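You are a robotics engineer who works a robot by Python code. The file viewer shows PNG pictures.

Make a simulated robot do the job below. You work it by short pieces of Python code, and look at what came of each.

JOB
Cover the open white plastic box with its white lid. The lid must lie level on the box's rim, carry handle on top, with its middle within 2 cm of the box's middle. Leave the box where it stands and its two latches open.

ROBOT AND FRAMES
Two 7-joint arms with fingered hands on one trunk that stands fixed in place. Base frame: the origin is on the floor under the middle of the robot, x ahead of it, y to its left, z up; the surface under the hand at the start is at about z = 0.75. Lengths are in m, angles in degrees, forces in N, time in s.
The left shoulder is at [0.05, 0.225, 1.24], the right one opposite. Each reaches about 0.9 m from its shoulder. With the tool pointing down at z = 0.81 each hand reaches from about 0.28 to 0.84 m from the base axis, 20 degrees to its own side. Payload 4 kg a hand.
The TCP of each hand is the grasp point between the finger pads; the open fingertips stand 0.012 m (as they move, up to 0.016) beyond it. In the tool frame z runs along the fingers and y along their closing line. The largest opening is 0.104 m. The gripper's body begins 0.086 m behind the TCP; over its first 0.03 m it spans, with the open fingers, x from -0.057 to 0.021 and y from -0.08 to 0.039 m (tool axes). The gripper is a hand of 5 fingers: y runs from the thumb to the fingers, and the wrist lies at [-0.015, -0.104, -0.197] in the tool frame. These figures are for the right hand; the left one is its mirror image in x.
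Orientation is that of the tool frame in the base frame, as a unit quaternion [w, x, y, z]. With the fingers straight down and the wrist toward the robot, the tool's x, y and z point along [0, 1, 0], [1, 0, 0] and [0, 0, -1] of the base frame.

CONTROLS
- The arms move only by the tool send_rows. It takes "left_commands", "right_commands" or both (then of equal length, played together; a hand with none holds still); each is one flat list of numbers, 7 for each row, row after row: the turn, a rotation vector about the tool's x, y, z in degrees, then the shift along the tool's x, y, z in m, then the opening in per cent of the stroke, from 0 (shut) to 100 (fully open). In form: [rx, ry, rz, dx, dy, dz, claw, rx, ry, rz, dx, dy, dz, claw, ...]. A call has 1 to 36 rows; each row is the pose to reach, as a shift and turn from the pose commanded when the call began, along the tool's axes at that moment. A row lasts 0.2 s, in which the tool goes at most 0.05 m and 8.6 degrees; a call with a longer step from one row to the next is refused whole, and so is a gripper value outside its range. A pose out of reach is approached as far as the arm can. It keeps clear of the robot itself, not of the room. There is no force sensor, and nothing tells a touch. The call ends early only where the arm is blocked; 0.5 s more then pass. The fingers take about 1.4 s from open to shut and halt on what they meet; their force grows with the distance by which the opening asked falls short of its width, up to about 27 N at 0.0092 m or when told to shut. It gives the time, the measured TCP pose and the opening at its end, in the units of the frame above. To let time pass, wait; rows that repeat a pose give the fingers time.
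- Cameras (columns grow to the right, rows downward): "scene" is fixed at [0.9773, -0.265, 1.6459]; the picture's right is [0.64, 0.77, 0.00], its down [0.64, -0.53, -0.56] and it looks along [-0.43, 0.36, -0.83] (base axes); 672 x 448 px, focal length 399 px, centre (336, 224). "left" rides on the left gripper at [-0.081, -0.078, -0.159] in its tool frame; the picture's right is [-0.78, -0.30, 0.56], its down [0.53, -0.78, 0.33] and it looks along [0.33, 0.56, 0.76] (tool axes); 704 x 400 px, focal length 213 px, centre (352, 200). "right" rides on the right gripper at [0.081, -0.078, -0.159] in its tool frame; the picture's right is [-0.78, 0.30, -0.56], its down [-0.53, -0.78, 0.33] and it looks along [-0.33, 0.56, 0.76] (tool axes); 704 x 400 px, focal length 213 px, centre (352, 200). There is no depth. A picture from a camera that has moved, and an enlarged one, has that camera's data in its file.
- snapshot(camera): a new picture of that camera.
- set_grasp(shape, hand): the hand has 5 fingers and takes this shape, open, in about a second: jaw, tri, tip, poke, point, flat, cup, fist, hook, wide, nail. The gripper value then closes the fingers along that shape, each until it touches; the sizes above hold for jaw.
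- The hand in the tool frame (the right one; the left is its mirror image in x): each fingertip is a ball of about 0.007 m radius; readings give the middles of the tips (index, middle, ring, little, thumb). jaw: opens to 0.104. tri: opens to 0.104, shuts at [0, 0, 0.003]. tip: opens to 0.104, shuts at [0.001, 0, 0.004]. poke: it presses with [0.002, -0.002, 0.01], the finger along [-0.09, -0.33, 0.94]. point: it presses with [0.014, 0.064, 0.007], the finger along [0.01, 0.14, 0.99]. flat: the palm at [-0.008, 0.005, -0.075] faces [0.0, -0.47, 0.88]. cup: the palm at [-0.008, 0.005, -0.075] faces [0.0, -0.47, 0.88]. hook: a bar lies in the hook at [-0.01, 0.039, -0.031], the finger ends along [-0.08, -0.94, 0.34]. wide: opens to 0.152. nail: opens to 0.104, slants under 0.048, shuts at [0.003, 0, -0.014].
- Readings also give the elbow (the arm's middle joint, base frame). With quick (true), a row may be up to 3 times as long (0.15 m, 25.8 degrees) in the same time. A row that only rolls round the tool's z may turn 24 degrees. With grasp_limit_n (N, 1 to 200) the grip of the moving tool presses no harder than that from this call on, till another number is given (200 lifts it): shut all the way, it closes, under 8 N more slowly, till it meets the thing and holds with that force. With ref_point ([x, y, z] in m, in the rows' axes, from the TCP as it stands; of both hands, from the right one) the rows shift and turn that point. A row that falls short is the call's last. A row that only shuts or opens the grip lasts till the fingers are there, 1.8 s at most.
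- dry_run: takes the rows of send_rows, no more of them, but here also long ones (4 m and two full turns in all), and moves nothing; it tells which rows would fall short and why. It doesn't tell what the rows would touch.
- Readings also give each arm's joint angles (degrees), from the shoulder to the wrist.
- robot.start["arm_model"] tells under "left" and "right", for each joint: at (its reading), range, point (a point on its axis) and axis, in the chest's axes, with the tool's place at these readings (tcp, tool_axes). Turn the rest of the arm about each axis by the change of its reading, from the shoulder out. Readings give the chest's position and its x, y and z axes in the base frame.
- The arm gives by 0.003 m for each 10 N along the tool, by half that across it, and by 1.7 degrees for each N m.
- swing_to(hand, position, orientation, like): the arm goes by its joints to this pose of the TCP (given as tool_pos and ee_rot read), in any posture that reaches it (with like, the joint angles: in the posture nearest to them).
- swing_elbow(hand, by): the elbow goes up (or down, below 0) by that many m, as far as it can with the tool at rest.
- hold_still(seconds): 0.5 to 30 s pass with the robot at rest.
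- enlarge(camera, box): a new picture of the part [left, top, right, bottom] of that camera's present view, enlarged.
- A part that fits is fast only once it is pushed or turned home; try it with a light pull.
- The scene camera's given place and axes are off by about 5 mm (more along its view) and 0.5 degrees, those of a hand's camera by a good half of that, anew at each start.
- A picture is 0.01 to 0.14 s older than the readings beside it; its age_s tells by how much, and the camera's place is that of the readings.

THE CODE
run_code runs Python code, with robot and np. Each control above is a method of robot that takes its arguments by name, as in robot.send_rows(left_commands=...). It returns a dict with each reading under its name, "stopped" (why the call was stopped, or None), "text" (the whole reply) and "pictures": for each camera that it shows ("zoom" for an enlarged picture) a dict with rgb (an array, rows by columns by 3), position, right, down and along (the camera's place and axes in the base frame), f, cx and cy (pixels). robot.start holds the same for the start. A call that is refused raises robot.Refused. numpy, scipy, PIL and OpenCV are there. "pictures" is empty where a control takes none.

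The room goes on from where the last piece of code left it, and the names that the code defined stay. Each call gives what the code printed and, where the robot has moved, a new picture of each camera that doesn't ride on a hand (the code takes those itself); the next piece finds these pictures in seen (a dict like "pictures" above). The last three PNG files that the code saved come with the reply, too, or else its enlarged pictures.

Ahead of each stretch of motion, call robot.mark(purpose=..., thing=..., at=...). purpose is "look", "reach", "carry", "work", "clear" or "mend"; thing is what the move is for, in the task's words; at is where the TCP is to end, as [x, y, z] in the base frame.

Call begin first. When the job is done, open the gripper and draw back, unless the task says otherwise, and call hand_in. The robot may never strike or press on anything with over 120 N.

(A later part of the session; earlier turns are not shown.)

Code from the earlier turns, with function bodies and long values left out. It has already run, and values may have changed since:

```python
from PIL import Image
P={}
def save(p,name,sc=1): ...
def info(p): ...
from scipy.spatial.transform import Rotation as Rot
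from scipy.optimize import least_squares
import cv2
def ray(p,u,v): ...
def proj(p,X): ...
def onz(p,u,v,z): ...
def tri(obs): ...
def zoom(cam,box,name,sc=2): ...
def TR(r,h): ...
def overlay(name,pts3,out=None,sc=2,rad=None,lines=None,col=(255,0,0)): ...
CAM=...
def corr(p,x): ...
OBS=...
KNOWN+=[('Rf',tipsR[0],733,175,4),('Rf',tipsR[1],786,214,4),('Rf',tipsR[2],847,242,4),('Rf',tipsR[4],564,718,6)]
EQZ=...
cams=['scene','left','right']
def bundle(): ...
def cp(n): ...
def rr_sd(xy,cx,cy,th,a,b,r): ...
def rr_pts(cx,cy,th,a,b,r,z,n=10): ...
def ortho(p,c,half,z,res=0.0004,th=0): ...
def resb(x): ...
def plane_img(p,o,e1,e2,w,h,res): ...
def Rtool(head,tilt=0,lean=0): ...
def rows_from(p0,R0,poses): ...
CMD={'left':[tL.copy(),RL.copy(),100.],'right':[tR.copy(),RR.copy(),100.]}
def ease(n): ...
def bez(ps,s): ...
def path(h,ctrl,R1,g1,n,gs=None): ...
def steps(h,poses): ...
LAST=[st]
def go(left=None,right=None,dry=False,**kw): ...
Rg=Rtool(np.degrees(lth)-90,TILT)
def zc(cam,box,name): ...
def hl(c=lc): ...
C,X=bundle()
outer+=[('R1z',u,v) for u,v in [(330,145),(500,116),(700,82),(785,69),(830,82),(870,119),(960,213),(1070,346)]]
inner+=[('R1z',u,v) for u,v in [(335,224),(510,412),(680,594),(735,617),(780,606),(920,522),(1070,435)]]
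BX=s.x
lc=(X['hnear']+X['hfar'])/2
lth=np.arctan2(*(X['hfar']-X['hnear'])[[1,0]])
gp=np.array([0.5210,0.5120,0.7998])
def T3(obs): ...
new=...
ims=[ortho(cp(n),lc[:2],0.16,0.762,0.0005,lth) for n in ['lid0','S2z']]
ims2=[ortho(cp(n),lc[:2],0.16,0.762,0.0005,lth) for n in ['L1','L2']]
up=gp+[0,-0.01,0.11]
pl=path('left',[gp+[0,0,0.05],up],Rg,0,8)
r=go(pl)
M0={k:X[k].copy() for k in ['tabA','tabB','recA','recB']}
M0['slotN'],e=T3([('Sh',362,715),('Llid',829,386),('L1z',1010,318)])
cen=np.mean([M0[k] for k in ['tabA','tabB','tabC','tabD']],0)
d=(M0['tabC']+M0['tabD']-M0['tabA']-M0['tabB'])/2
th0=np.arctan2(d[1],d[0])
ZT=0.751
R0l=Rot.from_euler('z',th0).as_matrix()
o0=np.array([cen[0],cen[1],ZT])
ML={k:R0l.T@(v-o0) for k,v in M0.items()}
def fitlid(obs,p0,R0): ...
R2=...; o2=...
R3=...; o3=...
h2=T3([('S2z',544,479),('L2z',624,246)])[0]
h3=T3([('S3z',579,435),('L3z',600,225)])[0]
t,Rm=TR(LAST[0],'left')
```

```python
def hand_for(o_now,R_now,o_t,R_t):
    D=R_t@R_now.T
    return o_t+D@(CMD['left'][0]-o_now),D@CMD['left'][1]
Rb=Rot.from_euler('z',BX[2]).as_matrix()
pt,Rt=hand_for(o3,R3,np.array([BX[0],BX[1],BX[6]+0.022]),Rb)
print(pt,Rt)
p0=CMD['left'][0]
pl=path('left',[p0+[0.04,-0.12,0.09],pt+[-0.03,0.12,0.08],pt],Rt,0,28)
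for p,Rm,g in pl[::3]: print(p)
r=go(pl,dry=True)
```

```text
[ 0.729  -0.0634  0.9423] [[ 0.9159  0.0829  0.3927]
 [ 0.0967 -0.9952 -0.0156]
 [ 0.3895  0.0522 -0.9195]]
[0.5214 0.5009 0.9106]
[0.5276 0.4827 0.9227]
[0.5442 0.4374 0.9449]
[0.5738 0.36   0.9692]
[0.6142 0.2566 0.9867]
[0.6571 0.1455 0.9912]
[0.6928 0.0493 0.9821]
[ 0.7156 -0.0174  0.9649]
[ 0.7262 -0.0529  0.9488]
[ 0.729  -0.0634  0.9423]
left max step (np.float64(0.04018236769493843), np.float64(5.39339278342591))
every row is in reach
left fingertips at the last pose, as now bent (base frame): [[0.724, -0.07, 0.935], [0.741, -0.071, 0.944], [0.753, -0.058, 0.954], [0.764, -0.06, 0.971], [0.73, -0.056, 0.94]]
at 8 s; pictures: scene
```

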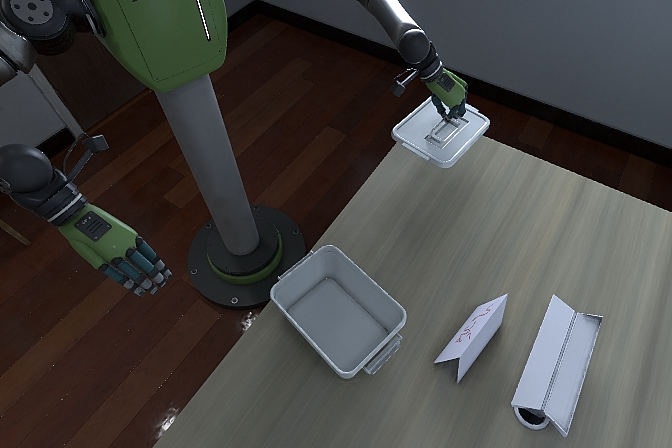

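```python
pt,Rt=hand_for(o3,R3,np.array([BX[0],BX[1],BX[6]+0.03]),Rb)
pl=path('left',[p0+[0.04,-0.12,0.09],pt+[-0.03,0.12,0.07],pt],Rt,0,28)
robot.mark(purpose='carry',thing='white lid',at=[float(x) for x in pt])
r=go(pl)
print(r['left_fingertips'])
zc('scene',[255,215,435,385],'S4z'); zc('right',[180,5,370,165],'R4z')
P['L4']=robot.snapshot(camera='left')['pictures']['left']; CAM['L4']='left'; save(P['L4'],'L4.png',2)
```

```text
left max step (np.float64(0.04019891741597645), np.float64(5.39339278342591))
left pos [ 0.728  -0.0632  0.9511] err mm [-0.9644  0.2337  0.7809] rot err [-0.1908 -0.0414 -0.0219] open 0.0 joints [64.7, 0.6, -48.9, 46.3, 65.9, -57.3, -64.7] elbow [0.3716, 0.2123, 1.1016]
stopped None time 14.4
[[-0.0044, 0.0066, 0.0048], [0.0109, 0.0066, 0.0029], [0.0271, -0.0017, -0.0011], [0.0427, 0.002, -0.0121], [0.0, -0.0069, 0.0031]]
at 14 s; pictures: scene, S4z.png, R4z.png, L4.png
```

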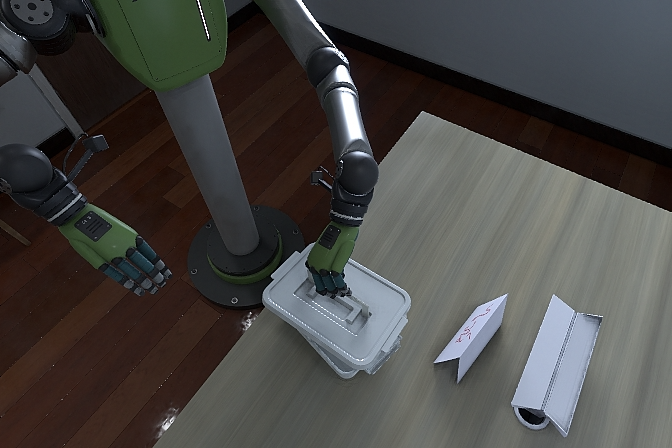

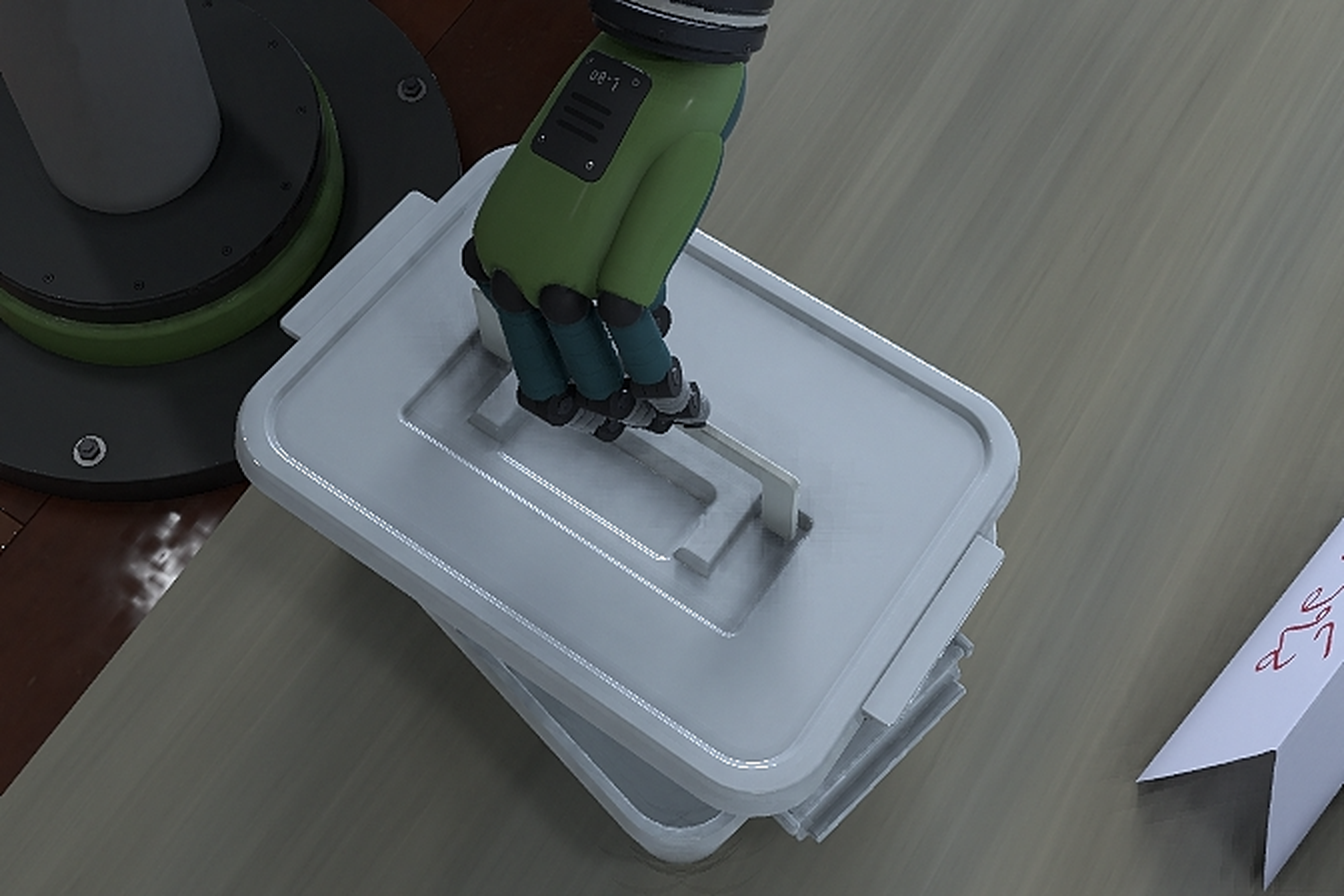

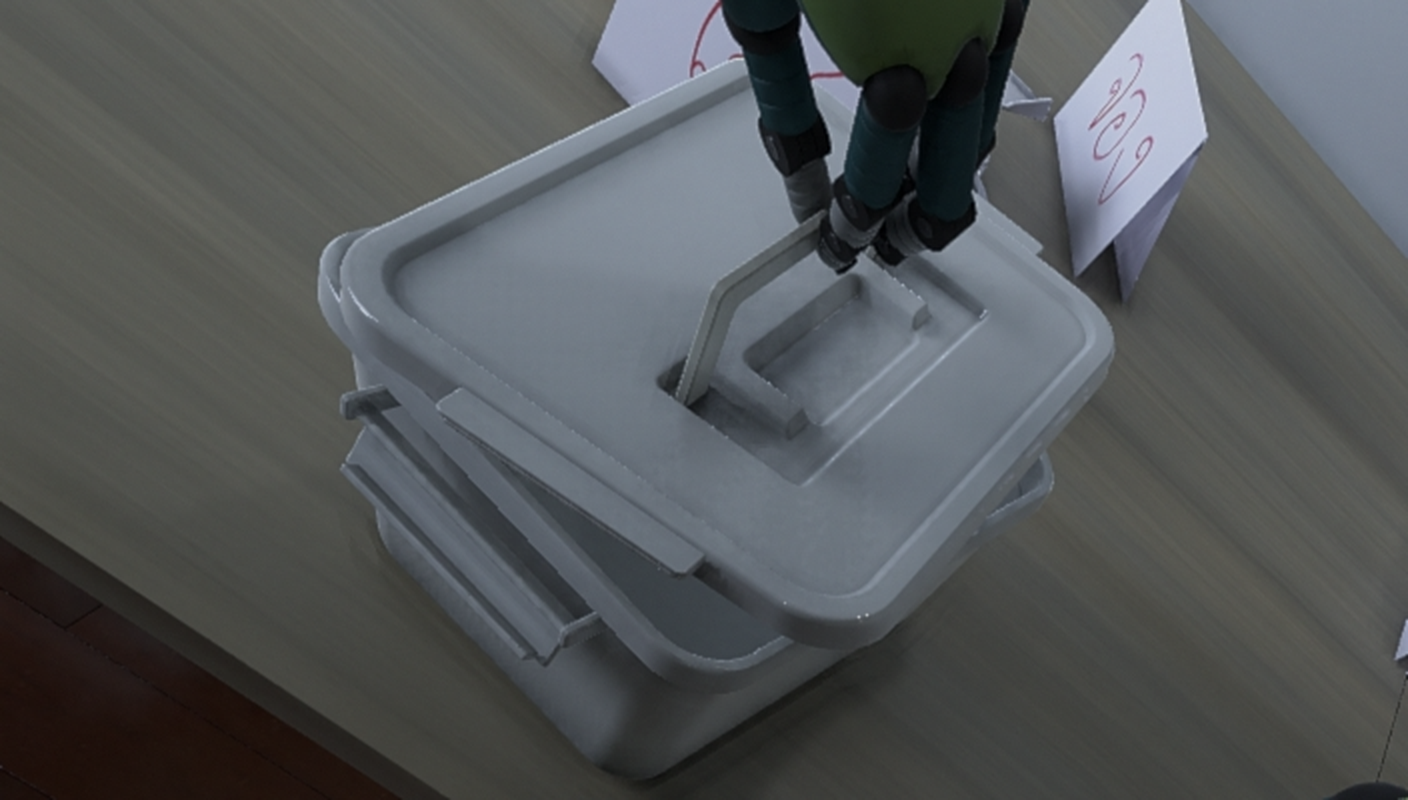

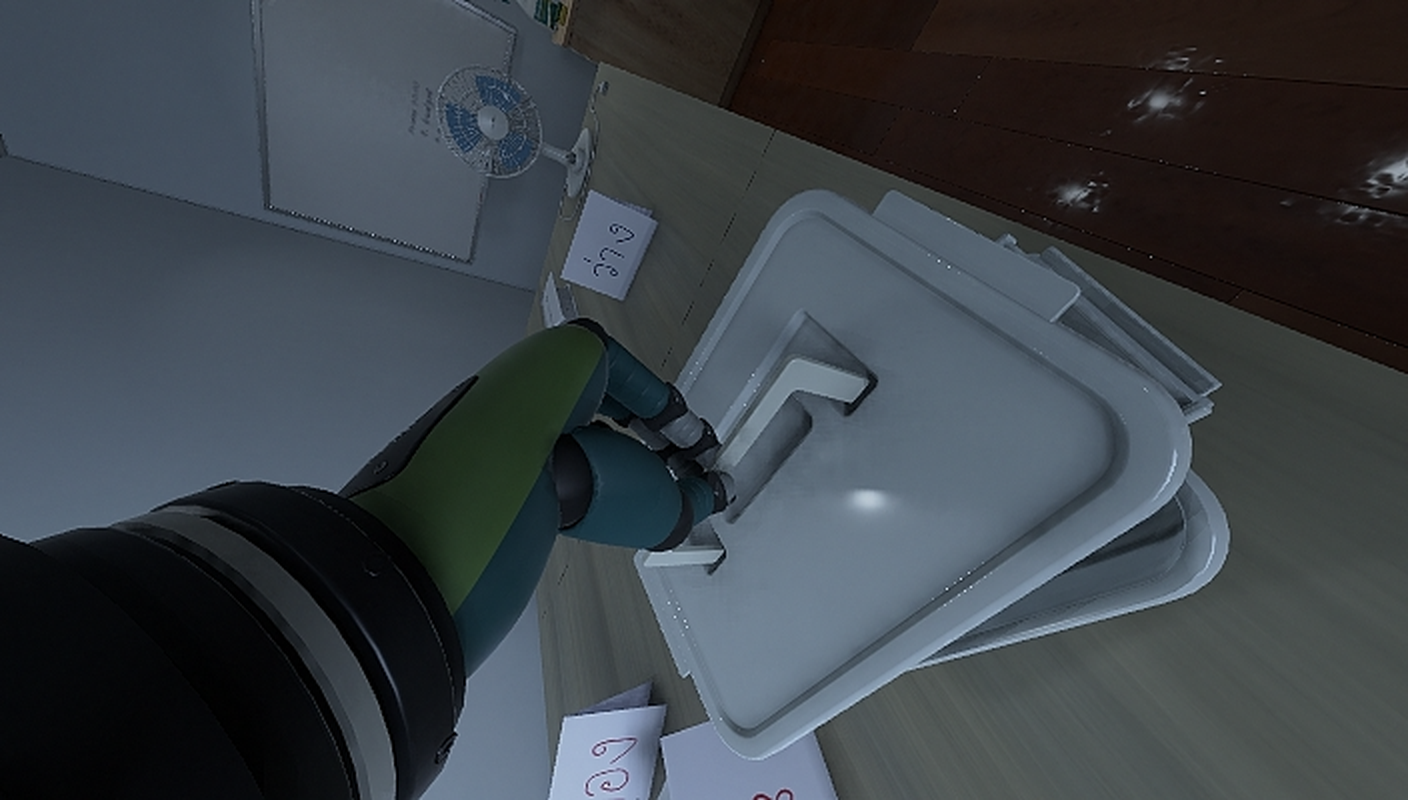

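```python
ob4=[('tabA','S4z',280,324),('tabA','R4z',686,570),('tabA','L4',890,189),('tabB','S4z',415,189),('tabB','R4z',436,405),('tabB','L4',1082,288),
('recA','S4z',400,418),('recA','R4z',805,485),('recA','L4',804,310),('recB','S4z',732,637),('recB','R4z',989,314),('tabC','S4z',890,725),('tabC','R4z',1043,246),('tabD','S4z',1005,553),('tabD','L4',683,678),('slotN','R4z',655,380),('slotN','L4',879,378)]
o4,R4=fitlid(ob4,np.array([BX[0],BX[1],0.9]),Rb)
for n in ['S4z','R4z','L4']:
    fitlid([o for o in ob4 if o[1]==n],o4,R4)
h4=T3([('S4z',476,289),('R4z',721,284),('L4',795,360)]); print(h4,R4.T@(h4[0]-o4))
t,Rm=TR(LAST[0],'left'); print('tips in lid',[R4.T@(t+Rm@np.array(x)-o4) for x in LAST[0]['left_fingertips']])
overlay(cp('L4'),[o4+R4@v for v in ML.values()],'L4o.png',lines=[rr_pts(*BX[:7])])
zc('left',[325,165,445,295],'L4z'); zc('right',[265,15,325,75],'R4zz')
```

```text
lid at [ 0.7347 -0.064   0.9036] yaw,pitch,roll [15.1337 -1.8387 -8.8954] res mm [-1.2 -1.1 -1.3  1.2 -0.7  0.9 -1.2 -0.  -0.1  0.2 -0.4  1.8 -1.8 -2.3
 -1.9  0.2 -2.6  0.6 -1.9 -1.4  0.1 -0.4  0.8  0.6 -0.6  1.4 -0.1  0.2
 -0.5  2.4  0.5  1.3 -1.1  2.8]
lid at [ 0.7333 -0.0615  0.8962] yaw,pitch,roll [15.432  -0.9901 -6.9239] res mm [ 0.6  0.5 -0.3 -0.  -0.  -0.8 -0.9 -0.5  1.2  1.1 -0.3 -0.1]
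lid at [ 0.7326 -0.0655  0.9064] yaw,pitch,roll [15.4717 -1.3164 -9.1455] res mm [-0.   0.7 -0.2 -0.4 -0.7 -0.5  0.6 -1.3 -0.5  0.6  1.   0.6]
lid at [ 0.7336 -0.0661  0.9015] yaw,pitch,roll [15.2885 -2.0923 -7.4257] res mm [ 0.9  0.2 -0.4 -0.2 -0.5 -0.9  0.2  0.1 -0.1  0.7]
(array([ 0.6647, -0.0794,  0.9491]), array([0.0013, 0.0023, 0.0023])) [-0.0701 -0.004   0.0478]
tips in lid [array([-0.0083, -0.0103,  0.041 ]), array([ 0.0051, -0.0134,  0.0479]), array([ 0.0202, -0.0086,  0.0578]), array([ 0.0301, -0.0156,  0.073 ]), array([-0.0024,  0.002 ,  0.0453])]
at 14 s; pictures: L4o.png, L4z.png, R4zz.png
```

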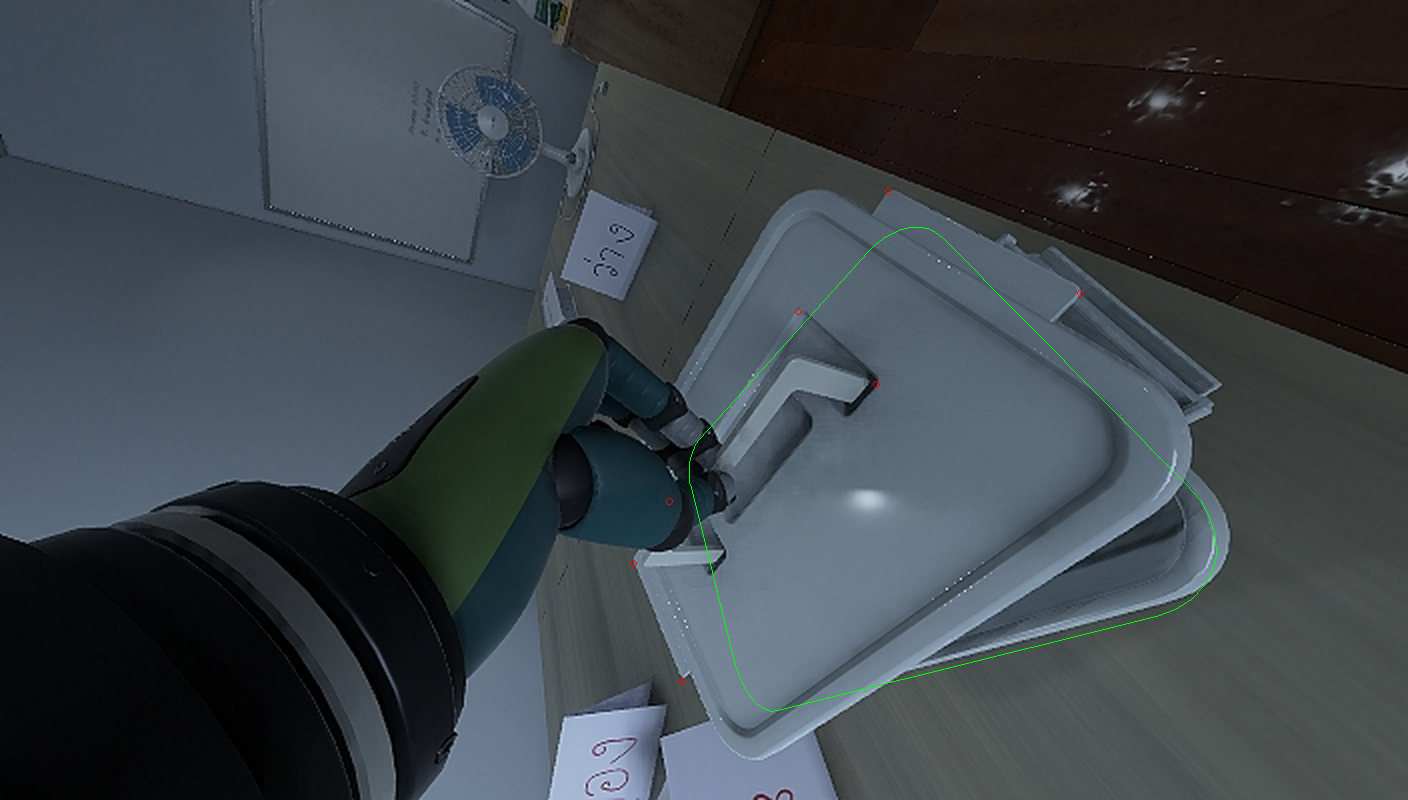

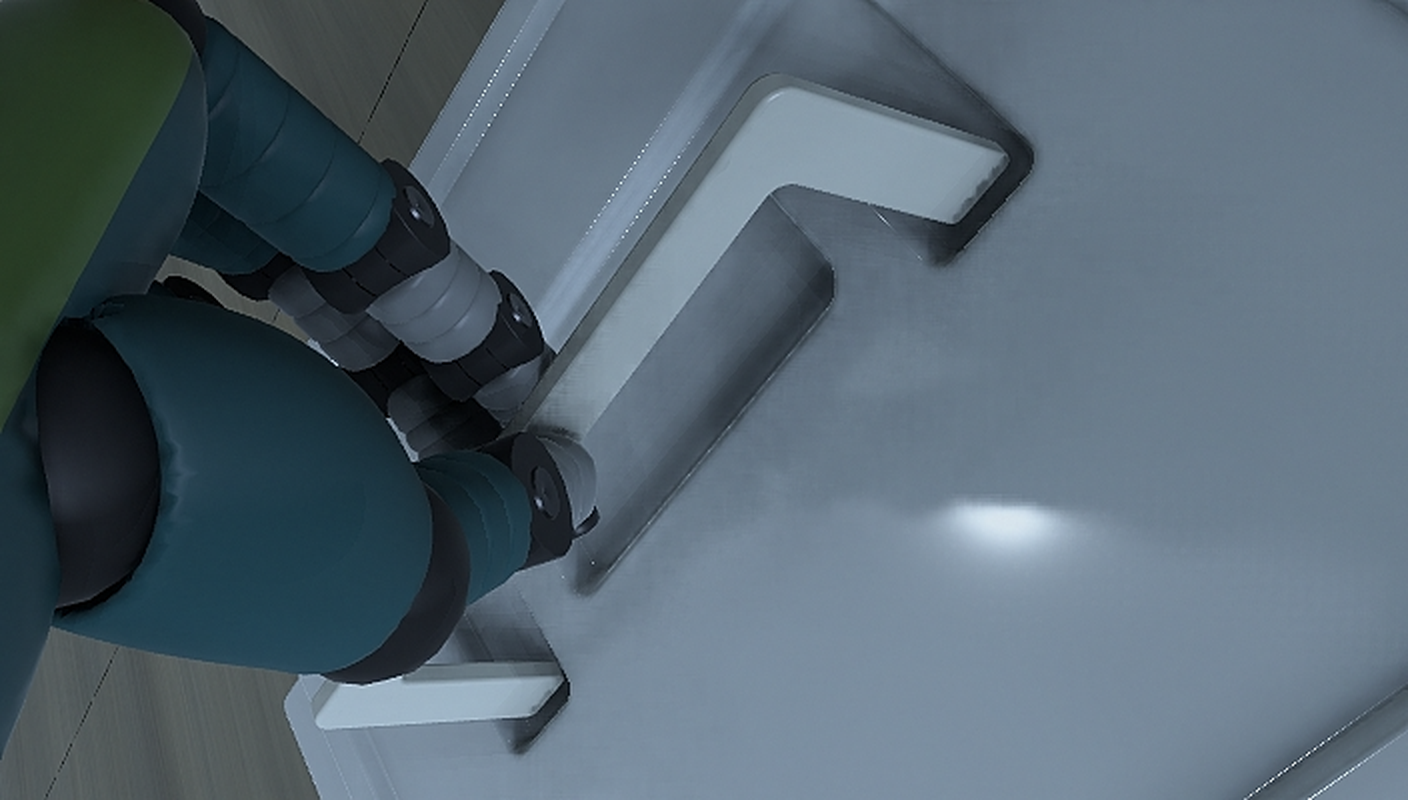

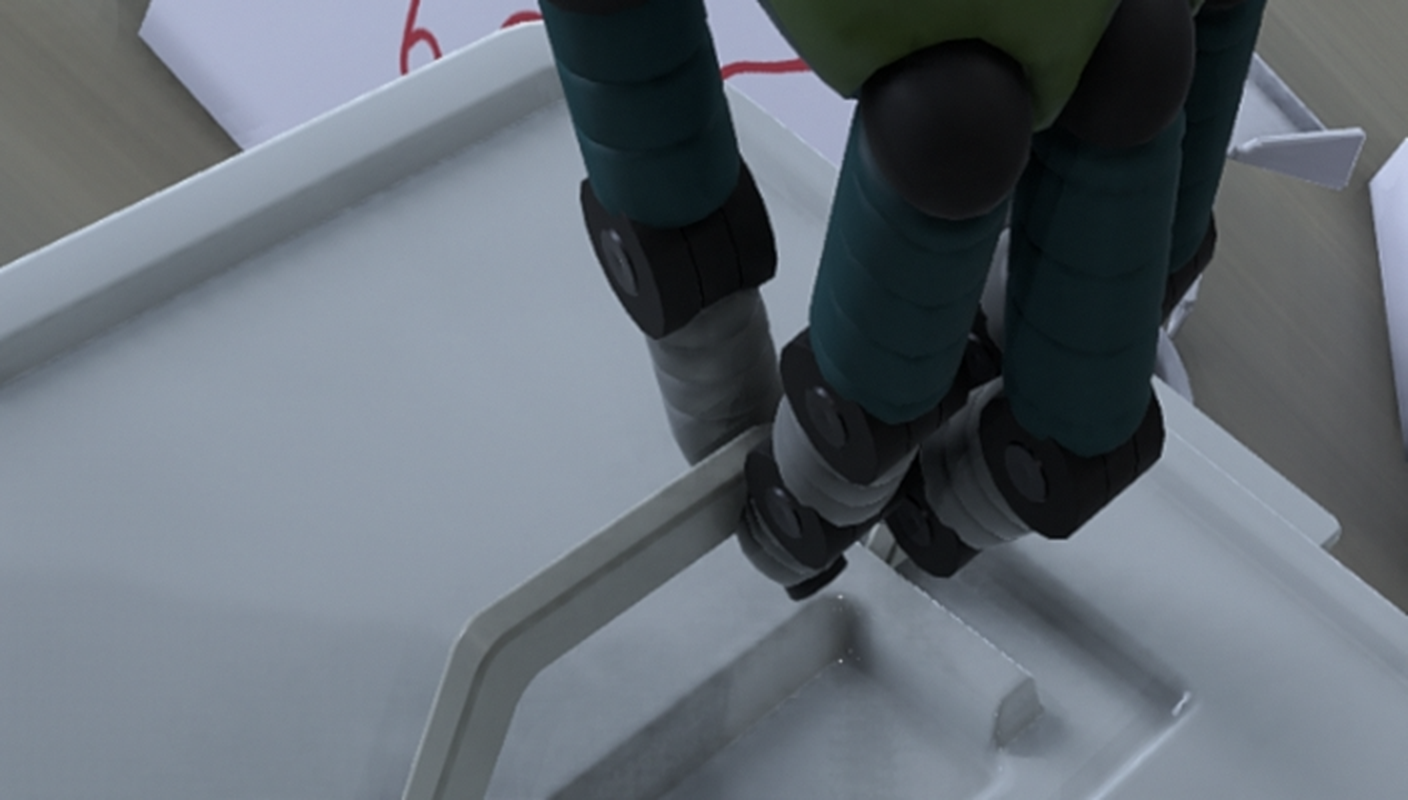

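```python
zc('scene',[255,215,435,385],'S5z'); zc('right',[180,5,370,165],'R5z'); zc('left',[400,80,640,350],'L5z')
r=robot.snapshot(camera='left'); P['L5']=r['pictures']['left']; CAM['L5']='left'; print(r['text'],r.keys())
for a,b in [('S4z','S5z'),('R4z','R5z'),('L4','L5')]:
    A=cv2.cvtColor(P[a]['rgb'].astype(np.uint8),cv2.COLOR_RGB2GRAY);B=cv2.cvtColor(P[b]['rgb'].astype(np.uint8),cv2.COLOR_RGB2GRAY)
    print(a,np.abs(A.astype(float)-B).mean(),np.percentile(np.abs(A.astype(float)-B),99.5),P[a]['position'],P[b]['position'],P[a]['age_s'],P[b]['age_s'])
overlay(cp('S5z'),[o4+R4@v for v in ML.values()],'S5z.png',lines=[rr_pts(*BX[:7])])
overlay(cp('R5z'),[o4+R4@v for v in ML.values()],'R5z.png',lines=[rr_pts(*BX[:7])])
overlay(cp('L5z'),[o4+R4@v for v in ML.values()]+[X['peg'],X['peg2']],'L5z.png',lines=[rr_pts(*BX[:7])])
```

```text
taken dict_keys(['stopped', 'text', 'taken', 'pictures'])
S4z 0.7975326849489796 3.0 [ 0.9773 -0.265   1.6459] [ 0.9773 -0.265   1.6459] 0.111 0.111
R4z 7.082958096590909 15.0 [ 0.3986 -0.2694  1.1897] [ 0.3986 -0.2694  1.1897] 0.091 0.091
L4 5.802936789772727 13.0 [0.5851 0.0102 1.0608] [0.5851 0.0102 1.0608] 0.117 0.117
at 14 s; pictures: S5z.png, R5z.png, L5z.png
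```

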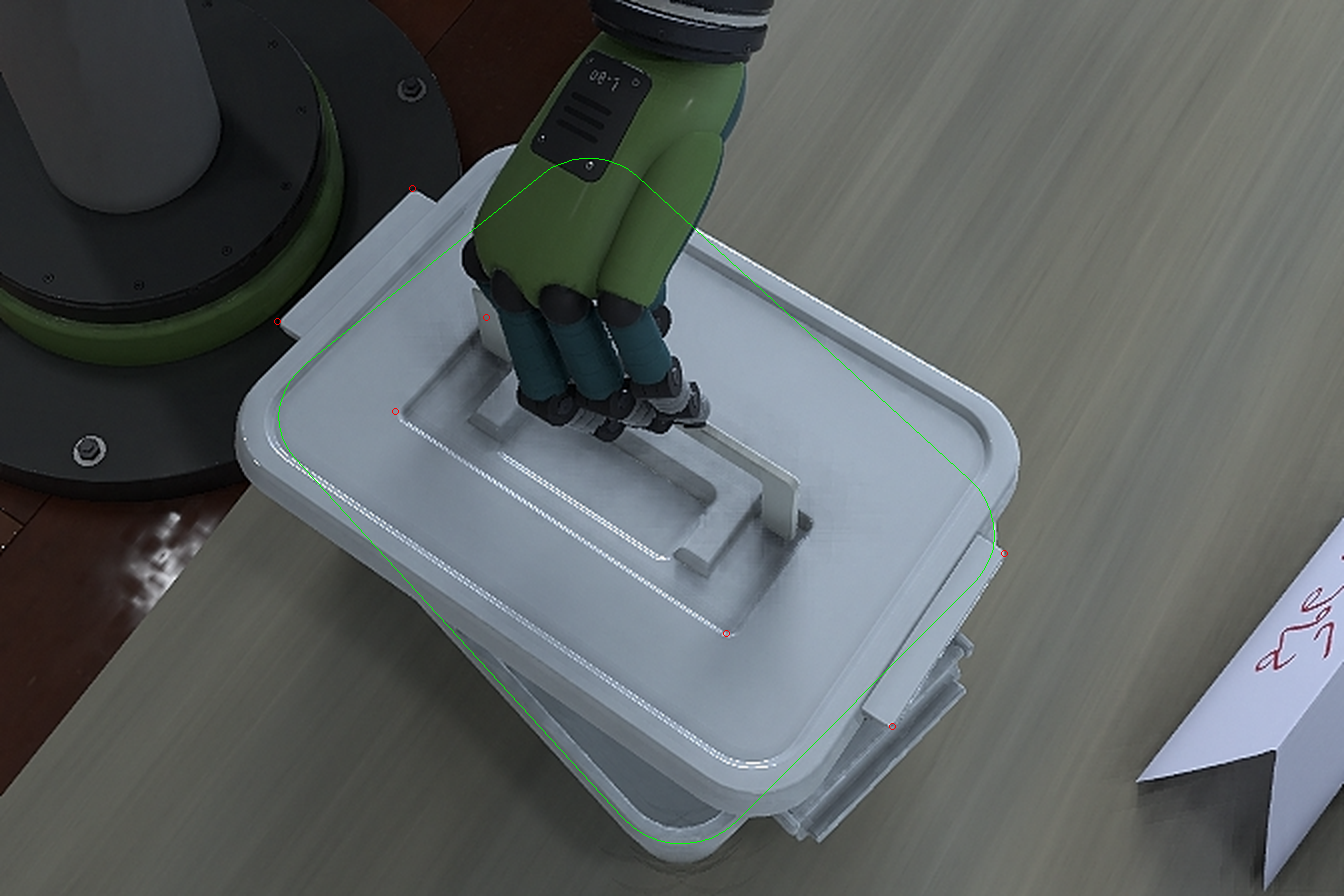

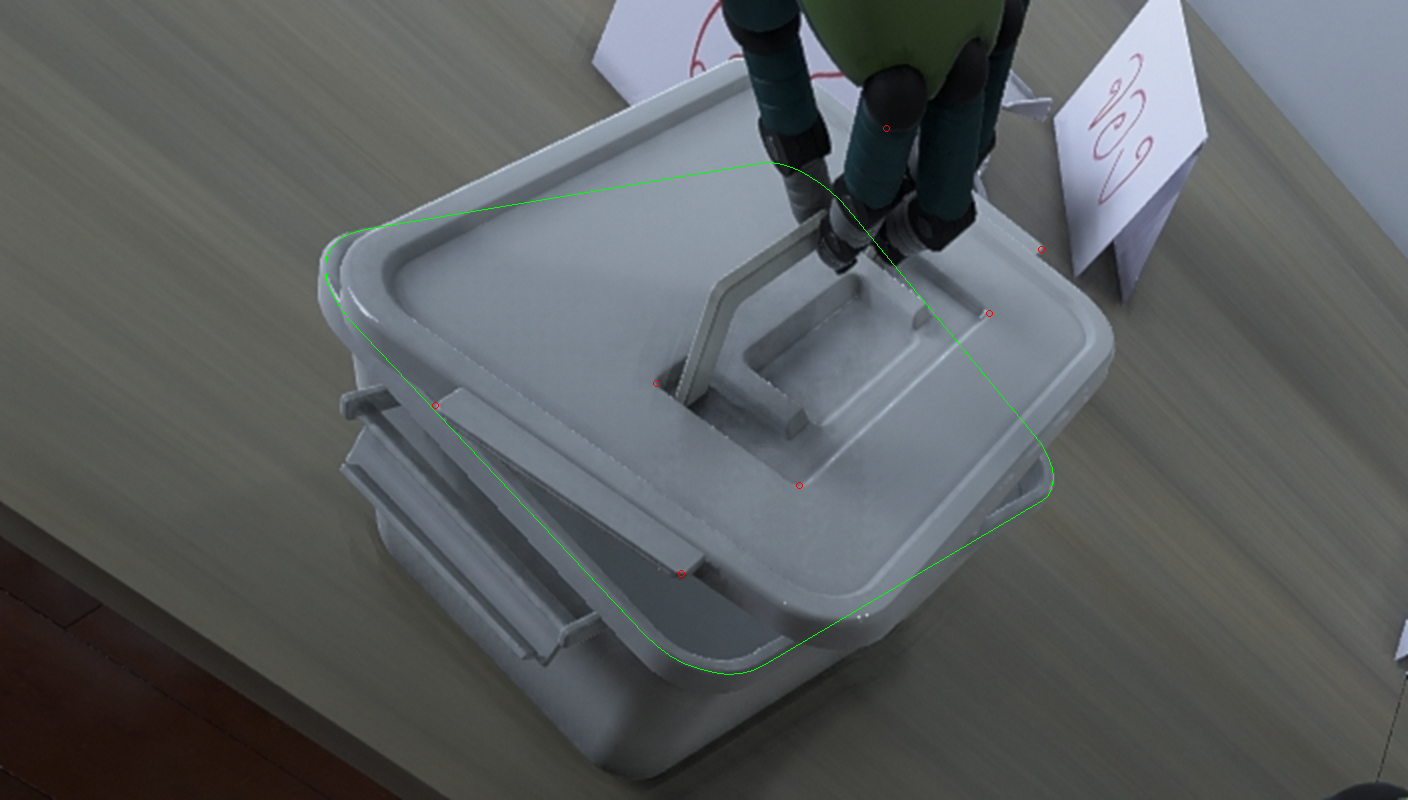

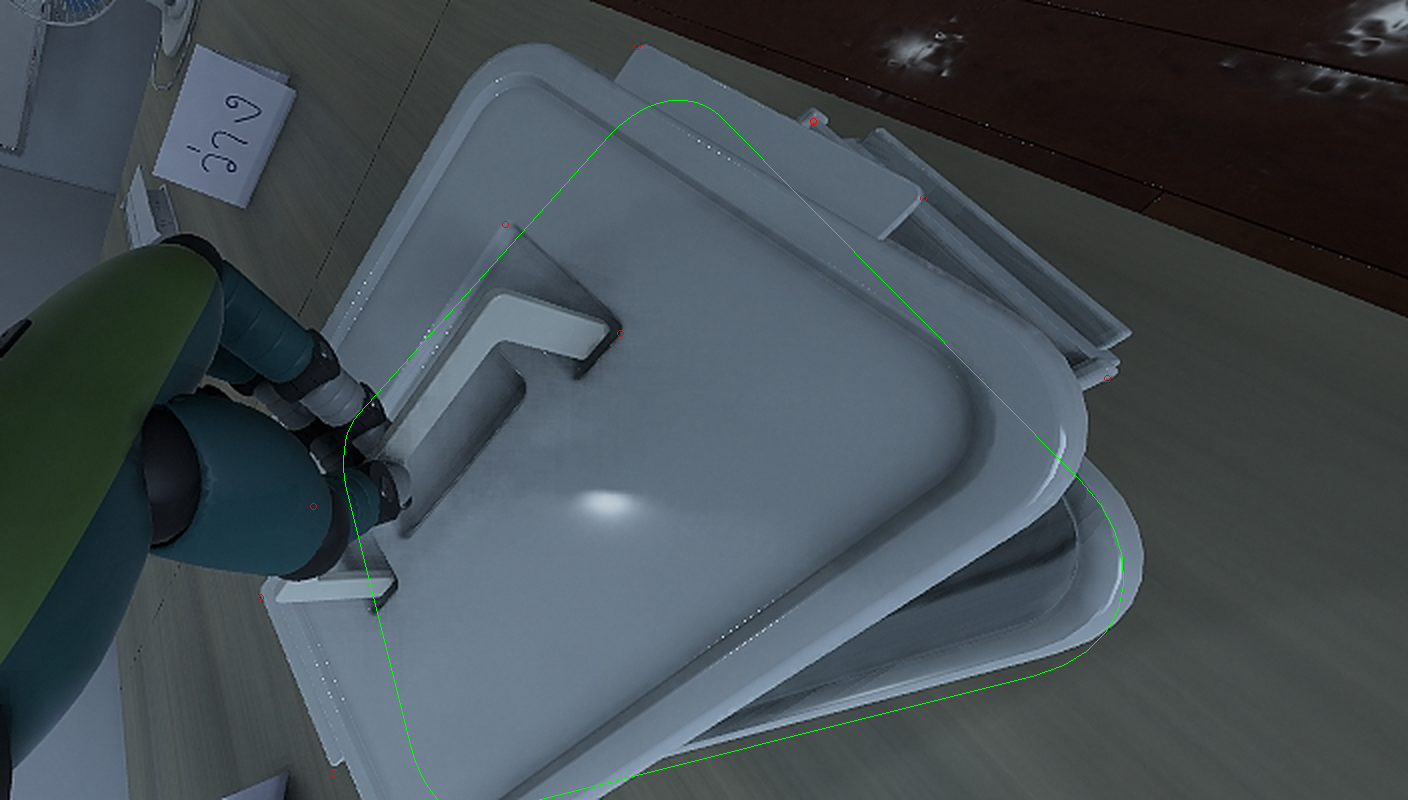

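```python
STATIC={k:list(v) for k,v in OBS.items() if k not in ['hnear','hfar','tabA','tabB','recA','recB','peg','peg2']}
STATIC['cBotR']+=[('S4z',1137,781,2)]; STATIC['cTopR']+=[('S4z',1275,750,3),('L4',666,705,1.5)]
STATIC['cBotR']+=[('L4',660,738,1.5)]; STATIC['cBotL']+=[('R4z',593,63,3)]
STATIC['cTopR']=[o for o in STATIC['cTopR'] if o[0]!='L4']; STATIC['cBotR']=[o for o in STATIC['cBotR'] if o[0]!='L4']
PEGS=[((-1,1),'Sb1',661,179,4),((-1,1),'Rbox',459,568,4),((-1,1),'R1z',321,331,4),((-1,1),'L5z',1112,373,4),
((-1,-1),'Sb1',296,470,4),((-1,-1),'R1z',564,586,4),((-1,-1),'L5z',816,115,4),((1,1),'Sb2',988,395,5),((1,-1),'Sb2',657,734,5)]
outerB=[o for o in outer if o not in [('Rbox',990,312),('Rbox',1008,340)]]+[('L5z',u,v) for u,v in [(700,750),(850,713),(1000,675),(1060,657)]]
innerB=[o for o in inner if o[0]!='Rbox']
LOBS={0:[('tabA','lid0',542,771),('tabA','Llid',948,187),('tabA','Rlid',748,587),('tabA','L1',997,240),('tabB','Sh',33,828),('tabB','Llid',1048,415),('tabB','Rlid',495,699),('tabB','L1',1154,374),
('tabC','Sh',1162,197),('tabD','Sh',797,18),('tabD','L1',722,622),('recA','Sh',619,859),('recA','Llid',779,242),('recA','Rlid',588,453),('recA','L1z',834,86),('recB','Sh',1023,390),('recB','Llid',446,374),('recB','Rlid',120,84),('recB','L1z',393,487),('slotN','Sh',362,715),('slotN','Llid',829,386),('slotN','L1z',1010,318)],
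3:[('tabA','S3z',530,697),('tabA','L3',964,200),('tabB','S3z',321,569),('tabB','L3',1153,372),('recA','S3z',643,603),('recA','L3z',709,48),('recB','S3z',868,381),('tabC','S3z',945,288),('tabD','L3',671,640),('slotN','S3z',504,517),('slotN','L3z',878,322)],
4:ob4}
LP={0:(o0,R0l),3:(o3,R3),4:(o4,R4)}
def vkey(n): return (CAM[n],)+tuple(np.round(P[n]['position'],4))
def bundle2(verbose=True):
    names=list(STATIC); 
    used=set(o[0] for v in STATIC.values() for o in v)|set(o[1] for o in PEGS)|set(o[0] for o in outerB+innerB)|set(o[1] for v in LOBS.values() for o in v)
    vks=sorted(set(vkey(n) for n in used if CAM[n]!='scene')); ls=sorted(LOBS)
    blocks={'cam':np.concatenate([C[k] for k in cams]),'view':np.zeros(6*len(vks)),'X':np.concatenate([X[k] for k in names]),'box':np.r_[BX,0.137,0.0475,0.86],
      'lm':np.r_[0.1377,0.041,ML['recA'],ML['recB'],ML['slotN']],'lp':np.concatenate([np.r_[LP[i][0],0,0,0] for i in ls])}
    idx={};i=0
    for k,v in blocks.items(): idx[k]=slice(i,i+len(v)); i+=len(v)
    def unpack(x):
        c=dict(zip(cams,x[idx['cam']].reshape(-1,6))); vw=dict(zip(vks,x[idx['view']].reshape(-1,6)))
        pc={n:corr(P[n],c[CAM[n]]+(vw[vkey(n)] if CAM[n]!='scene' else 0)) for n in used}
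        lm=x[idx['lm']]; a,b=lm[:2]
        ml={'tabA':np.array([-a,-b,.008]),'tabB':np.array([-a,b,.008]),'tabC':np.array([a,-b,.008]),'tabD':np.array([a,b,.008]),'recA':lm[2:5],'recB':lm[5:8],'slotN':lm[8:11]}
        lp={i:(v[:3],Rot.from_rotvec(v[3:]).as_matrix()@LP[i][1]) for i,v in zip(ls,x[idx['lp']].reshape(-1,6))}
        return c,vw,pc,dict(zip(names,x[idx['X']].reshape(-1,3))),x[idx['box']],ml,lp
    def mm(p,Y,u,v): return (proj(p,Y)-[u/2,v/2])*((Y-p['position'])@p['along'])/p['f']*1000
    def res(x,det=False):
        c,vw,pc,Xs,bx,ml,lp=unpack(x); D={}
        out=[c['scene'][:3]/np.array([.004,.004,.007]),c['scene'][3:]/np.radians(.4)]
        for k in ['left','right']: out+=[c[k][:3]/.003,c[k][3:]/np.radians(.3)]
        for v in vw.values(): out+=[v[:3]/.0008,v[3:]/np.radians(.15)]
        for k in names:
            for n,u,v,s in STATIC[k]: out.append((proj(pc[n],Xs[k])*2-[u,v])/s)
        for n,Y,u,v,s in KNOWN: out.append((proj(corr(P[n],c[CAM[n]]),Y)*2-[u,v])/s/1.5)
        for a,b in EQZ:
            if a in Xs and b in Xs: out.append([(Xs[a][2]-Xs[b][2])/.0007])
        Rz=Rot.from_euler('z',bx[2]).as_matrix()
        D['peg']=np.concatenate([mm(pc[n],np.array([bx[0],bx[1],bx[10]])+Rz@np.array([sg[0]*bx[8],sg[1]*bx[9],0]),u,v) for sg,n,u,v,s in PEGS]); out.append(D['peg']/0.8)
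        o=np.array([onz(pc[n],u/2,v/2,bx[6])[:2] for n,u,v in outerB]); i_=np.array([onz(pc[n],u/2,v/2,bx[6])[:2] for n,u,v in innerB])
        D['rim']=np.r_[rr_sd(o,*bx[:6]),rr_sd(i_,*bx[:6])+bx[7]]*1000; out.append(D['rim']/1.0)
        for i in ls:
            D[i]=np.concatenate([mm(pc[n],lp[i][0]+lp[i][1]@ml[k],u,v) for k,n,u,v in LOBS[i]]); out.append(D[i]/0.7)
        out.append(lp[0][1][2,:2]/np.radians(0.2))
        return D if det else np.concatenate(out)
    s=least_squares(res,np.concatenate(list(blocks.values())),x_scale=0.001,loss='soft_l1',max_nfev=30)
    c,vw,pc,Xs,bx,ml,lp=unpack(s.x)
    if verbose:
        print('cost',s.cost,len(s.fun))
        for k in cams: print(k,c[k][:3]*1000,np.degrees(c[k][3:]))
        for k,v in vw.items(): print(k[0],v[:3]*1000,np.degrees(v[3:]))
        print('table',Xs['cBotL'][2]); print('box',bx,np.degrees(bx[2])); print(ml)
        for i in ls: print('lid',i,lp[i][0],Rot.from_matrix(lp[i][1]).as_euler('ZYX',degrees=True))
        for k,v in res(s.x,True).items(): print(k,np.round(v,1))
    return c,vw,pc,Xs,bx,ml,lp
B2=bundle2()
```

```text
cost 45.173462725573714 327
scene [ 0.3191  0.2862 -4.9116] [-0.0423 -0.1406  0.1892]
left [ 0.6221  0.642  -2.8268] [-0.197  -0.0767  0.3443]
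right [ 5.1495 -1.1699  2.7011] [ 0.0058 -0.166   0.0739]
left [-0.2349  0.1018  0.257 ] [-0.0065 -0.0596  0.0875]
left [-0.1356 -0.3585 -0.1174] [ 0.016  -0.0382  0.0105]
left [ 0.7214  0.1687 -0.4344] [-0.0429  0.0672  0.0043]
left [-0.4384  1.4134 -0.0863] [-0.1107 -0.0259 -0.0412]
right [-0.1806  0.4315  0.0917] [-0.0537 -0.0588  0.019 ]
right [-0.2863  0.1646  0.107 ] [-0.0932 -0.0112  0.0134]
right [ 0.2841 -0.1601 -0.1783] [ 0.075  -0.0149 -0.0009]
table 0.7508459742490811
box [ 0.7325 -0.0611  0.0594  0.123   0.093   0.0283  0.8705  0.0057  0.1374
  0.0477  0.8589] 3.405228677931754
{'tabA': array([-0.1375, -0.0412,  0.008 ]), 'tabB': array([-0.1375,  0.0412,  0.008 ]), 'tabC': array([ 0.1375, -0.0412,  0.008 ]), 'tabD': array([0.1375, 0.0412, 0.008 ]), 'recA': array([-0.075 , -0.0455,  0.0063]), 'recB': array([ 0.0748, -0.0456,  0.0067]), 'slotN': array([-0.0752,  0.0101,  0.0078])}
lid 0 [0.523  0.5158 0.7511] [101.2623  -0.0471  -0.0797]
lid 3 [0.5162 0.5021 0.861 ] [99.7669  2.8477  2.2674]
lid 4 [ 0.7352 -0.0639  0.9025] [15.1418 -2.0137 -8.5076]
peg [ 0.1  0.1  0.1 -0.4  0.6 -0.  -0.3 -0.9 -0.3  0.1  0.5  0.2  0.4 -0.8
 -0.   0.4 -0.1  0.2]
rim [-0.   0.5 -0.1 -0.3  0.3 -0.2 -0.5 -0.5 -0.4  0.3  0.3 -0.2 -0.2  0.2
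  1.   0.7  0.5  0.1  0.2  0.  -0.1 -0.  -0.5 -0.8 -3.4  3.3  3.3 -0.4
 -0.1 -0.1 -0.3  0.2  0.5  0.   0.1  0.4  0.2  0.1 -0.   0.  -0.2 -0.3
 -0.1  0.1 -0.4 -0.8 -0.4  0.2  0.8 -0.2 -0.4]
0 [-1.9  0.5 -0.6  0.3  0.2 -0.3 -0.6 -0.1  0.1  0.4  0.1 -0.2 -1.7 -0.
  0.3 -0.4  0.1  0.1 -0.5 -0.2 -0.9 -0.6  0.3 -0.2 -0.3  0.5  0.6 -0.5
  0.5  0.6  0.3  0.5 -0.  -0.1 -0.2  0.8 -0.   1.2 -0.2 -0.9  0.3 -0.5
  0.3 -0.5]
3 [ 0.3 -0.6 -0.1  0.2  0.1 -0.4  0.4 -0.7  0.   0.4 -0.   0.3  0.2  0.1
  0.1 -0.1 -0.1 -0.1 -0.2  0.5  0.3  0.2]
4 [-0.1 -0.1 -0.7  0.7  0.2  0.2 -0.6  0.4  0.3 -0.3  0.1  0.3 -0.5 -0.4
 -1.3  0.3 -1.2  0.  -0.4 -0.1  0.3 -1.2  0.4  0.6 -0.3  0.3 -0.2 -0.4
  0.3  0.1  0.7 -0.1 -0.5  0.9]
at 14 s; pictures: none, as the robot has not moved
```

```python
c_,vw_,pc_,Xs_,bx,ML,lp=B2
C=c_; BX=bx[:8].copy(); Rb=Rot.from_euler('z',BX[2]).as_matrix(); o4,R4=lp[4]; LP.update(lp)
pt,Rt=hand_for(o4,R4,np.array([BX[0],BX[1],BX[6]+0.016]),Rb); print(pt)
pl=path('left',[CMD['left'][0]*[0,0,1]+pt*[1,1,0],pt],Rt,0,9)
r=go(pl,dry=True)
if r['text'].startswith('every row is in reach'):
    robot.mark(purpose='carry',thing='white lid',at=[float(x) for x in pt])
    r=go(pl); print(r['left_fingertips'])
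    zc('scene',[255,215,435,385],'S6z'); zc('right',[180,5,370,165],'R6z'); zc('left',[310,80,640,390],'L6z')
```

```text
[ 0.7286 -0.0664  0.9343]
left max step (np.float64(0.0035107660969842746), np.float64(2.5187680107328037))
every row is in reach
left fingertips at the last pose, as now bent (base frame): [[0.726, -0.072, 0.928], [0.739, -0.073, 0.935], [0.754, -0.068, 0.945], [0.764, -0.074, 0.96], [0.73, -0.059, 0.932]]
left max step (np.float64(0.0035107660969842746), np.float64(2.5187680107328037))
left pos [ 0.7294 -0.0666  0.9344] err mm [ 0.7729 -0.2089  0.1073] rot err [-0.1334  0.0228  0.1591] open 0.0 joints [75.0, -8.8, -57.2, 20.3, 80.7, -62.4, -86.2] elbow [0.3855, 0.1558, 1.1624]
stopped None time 16.5
[[-0.0044, 0.0066, 0.0048], [0.0109, 0.0066, 0.0029], [0.0271, -0.0017, -0.0011], [0.0427, 0.002, -0.0121], [0.0, -0.0069, 0.0031]]
at 17 s; pictures: scene, S6z.png, R6z.png, L6z.png
```

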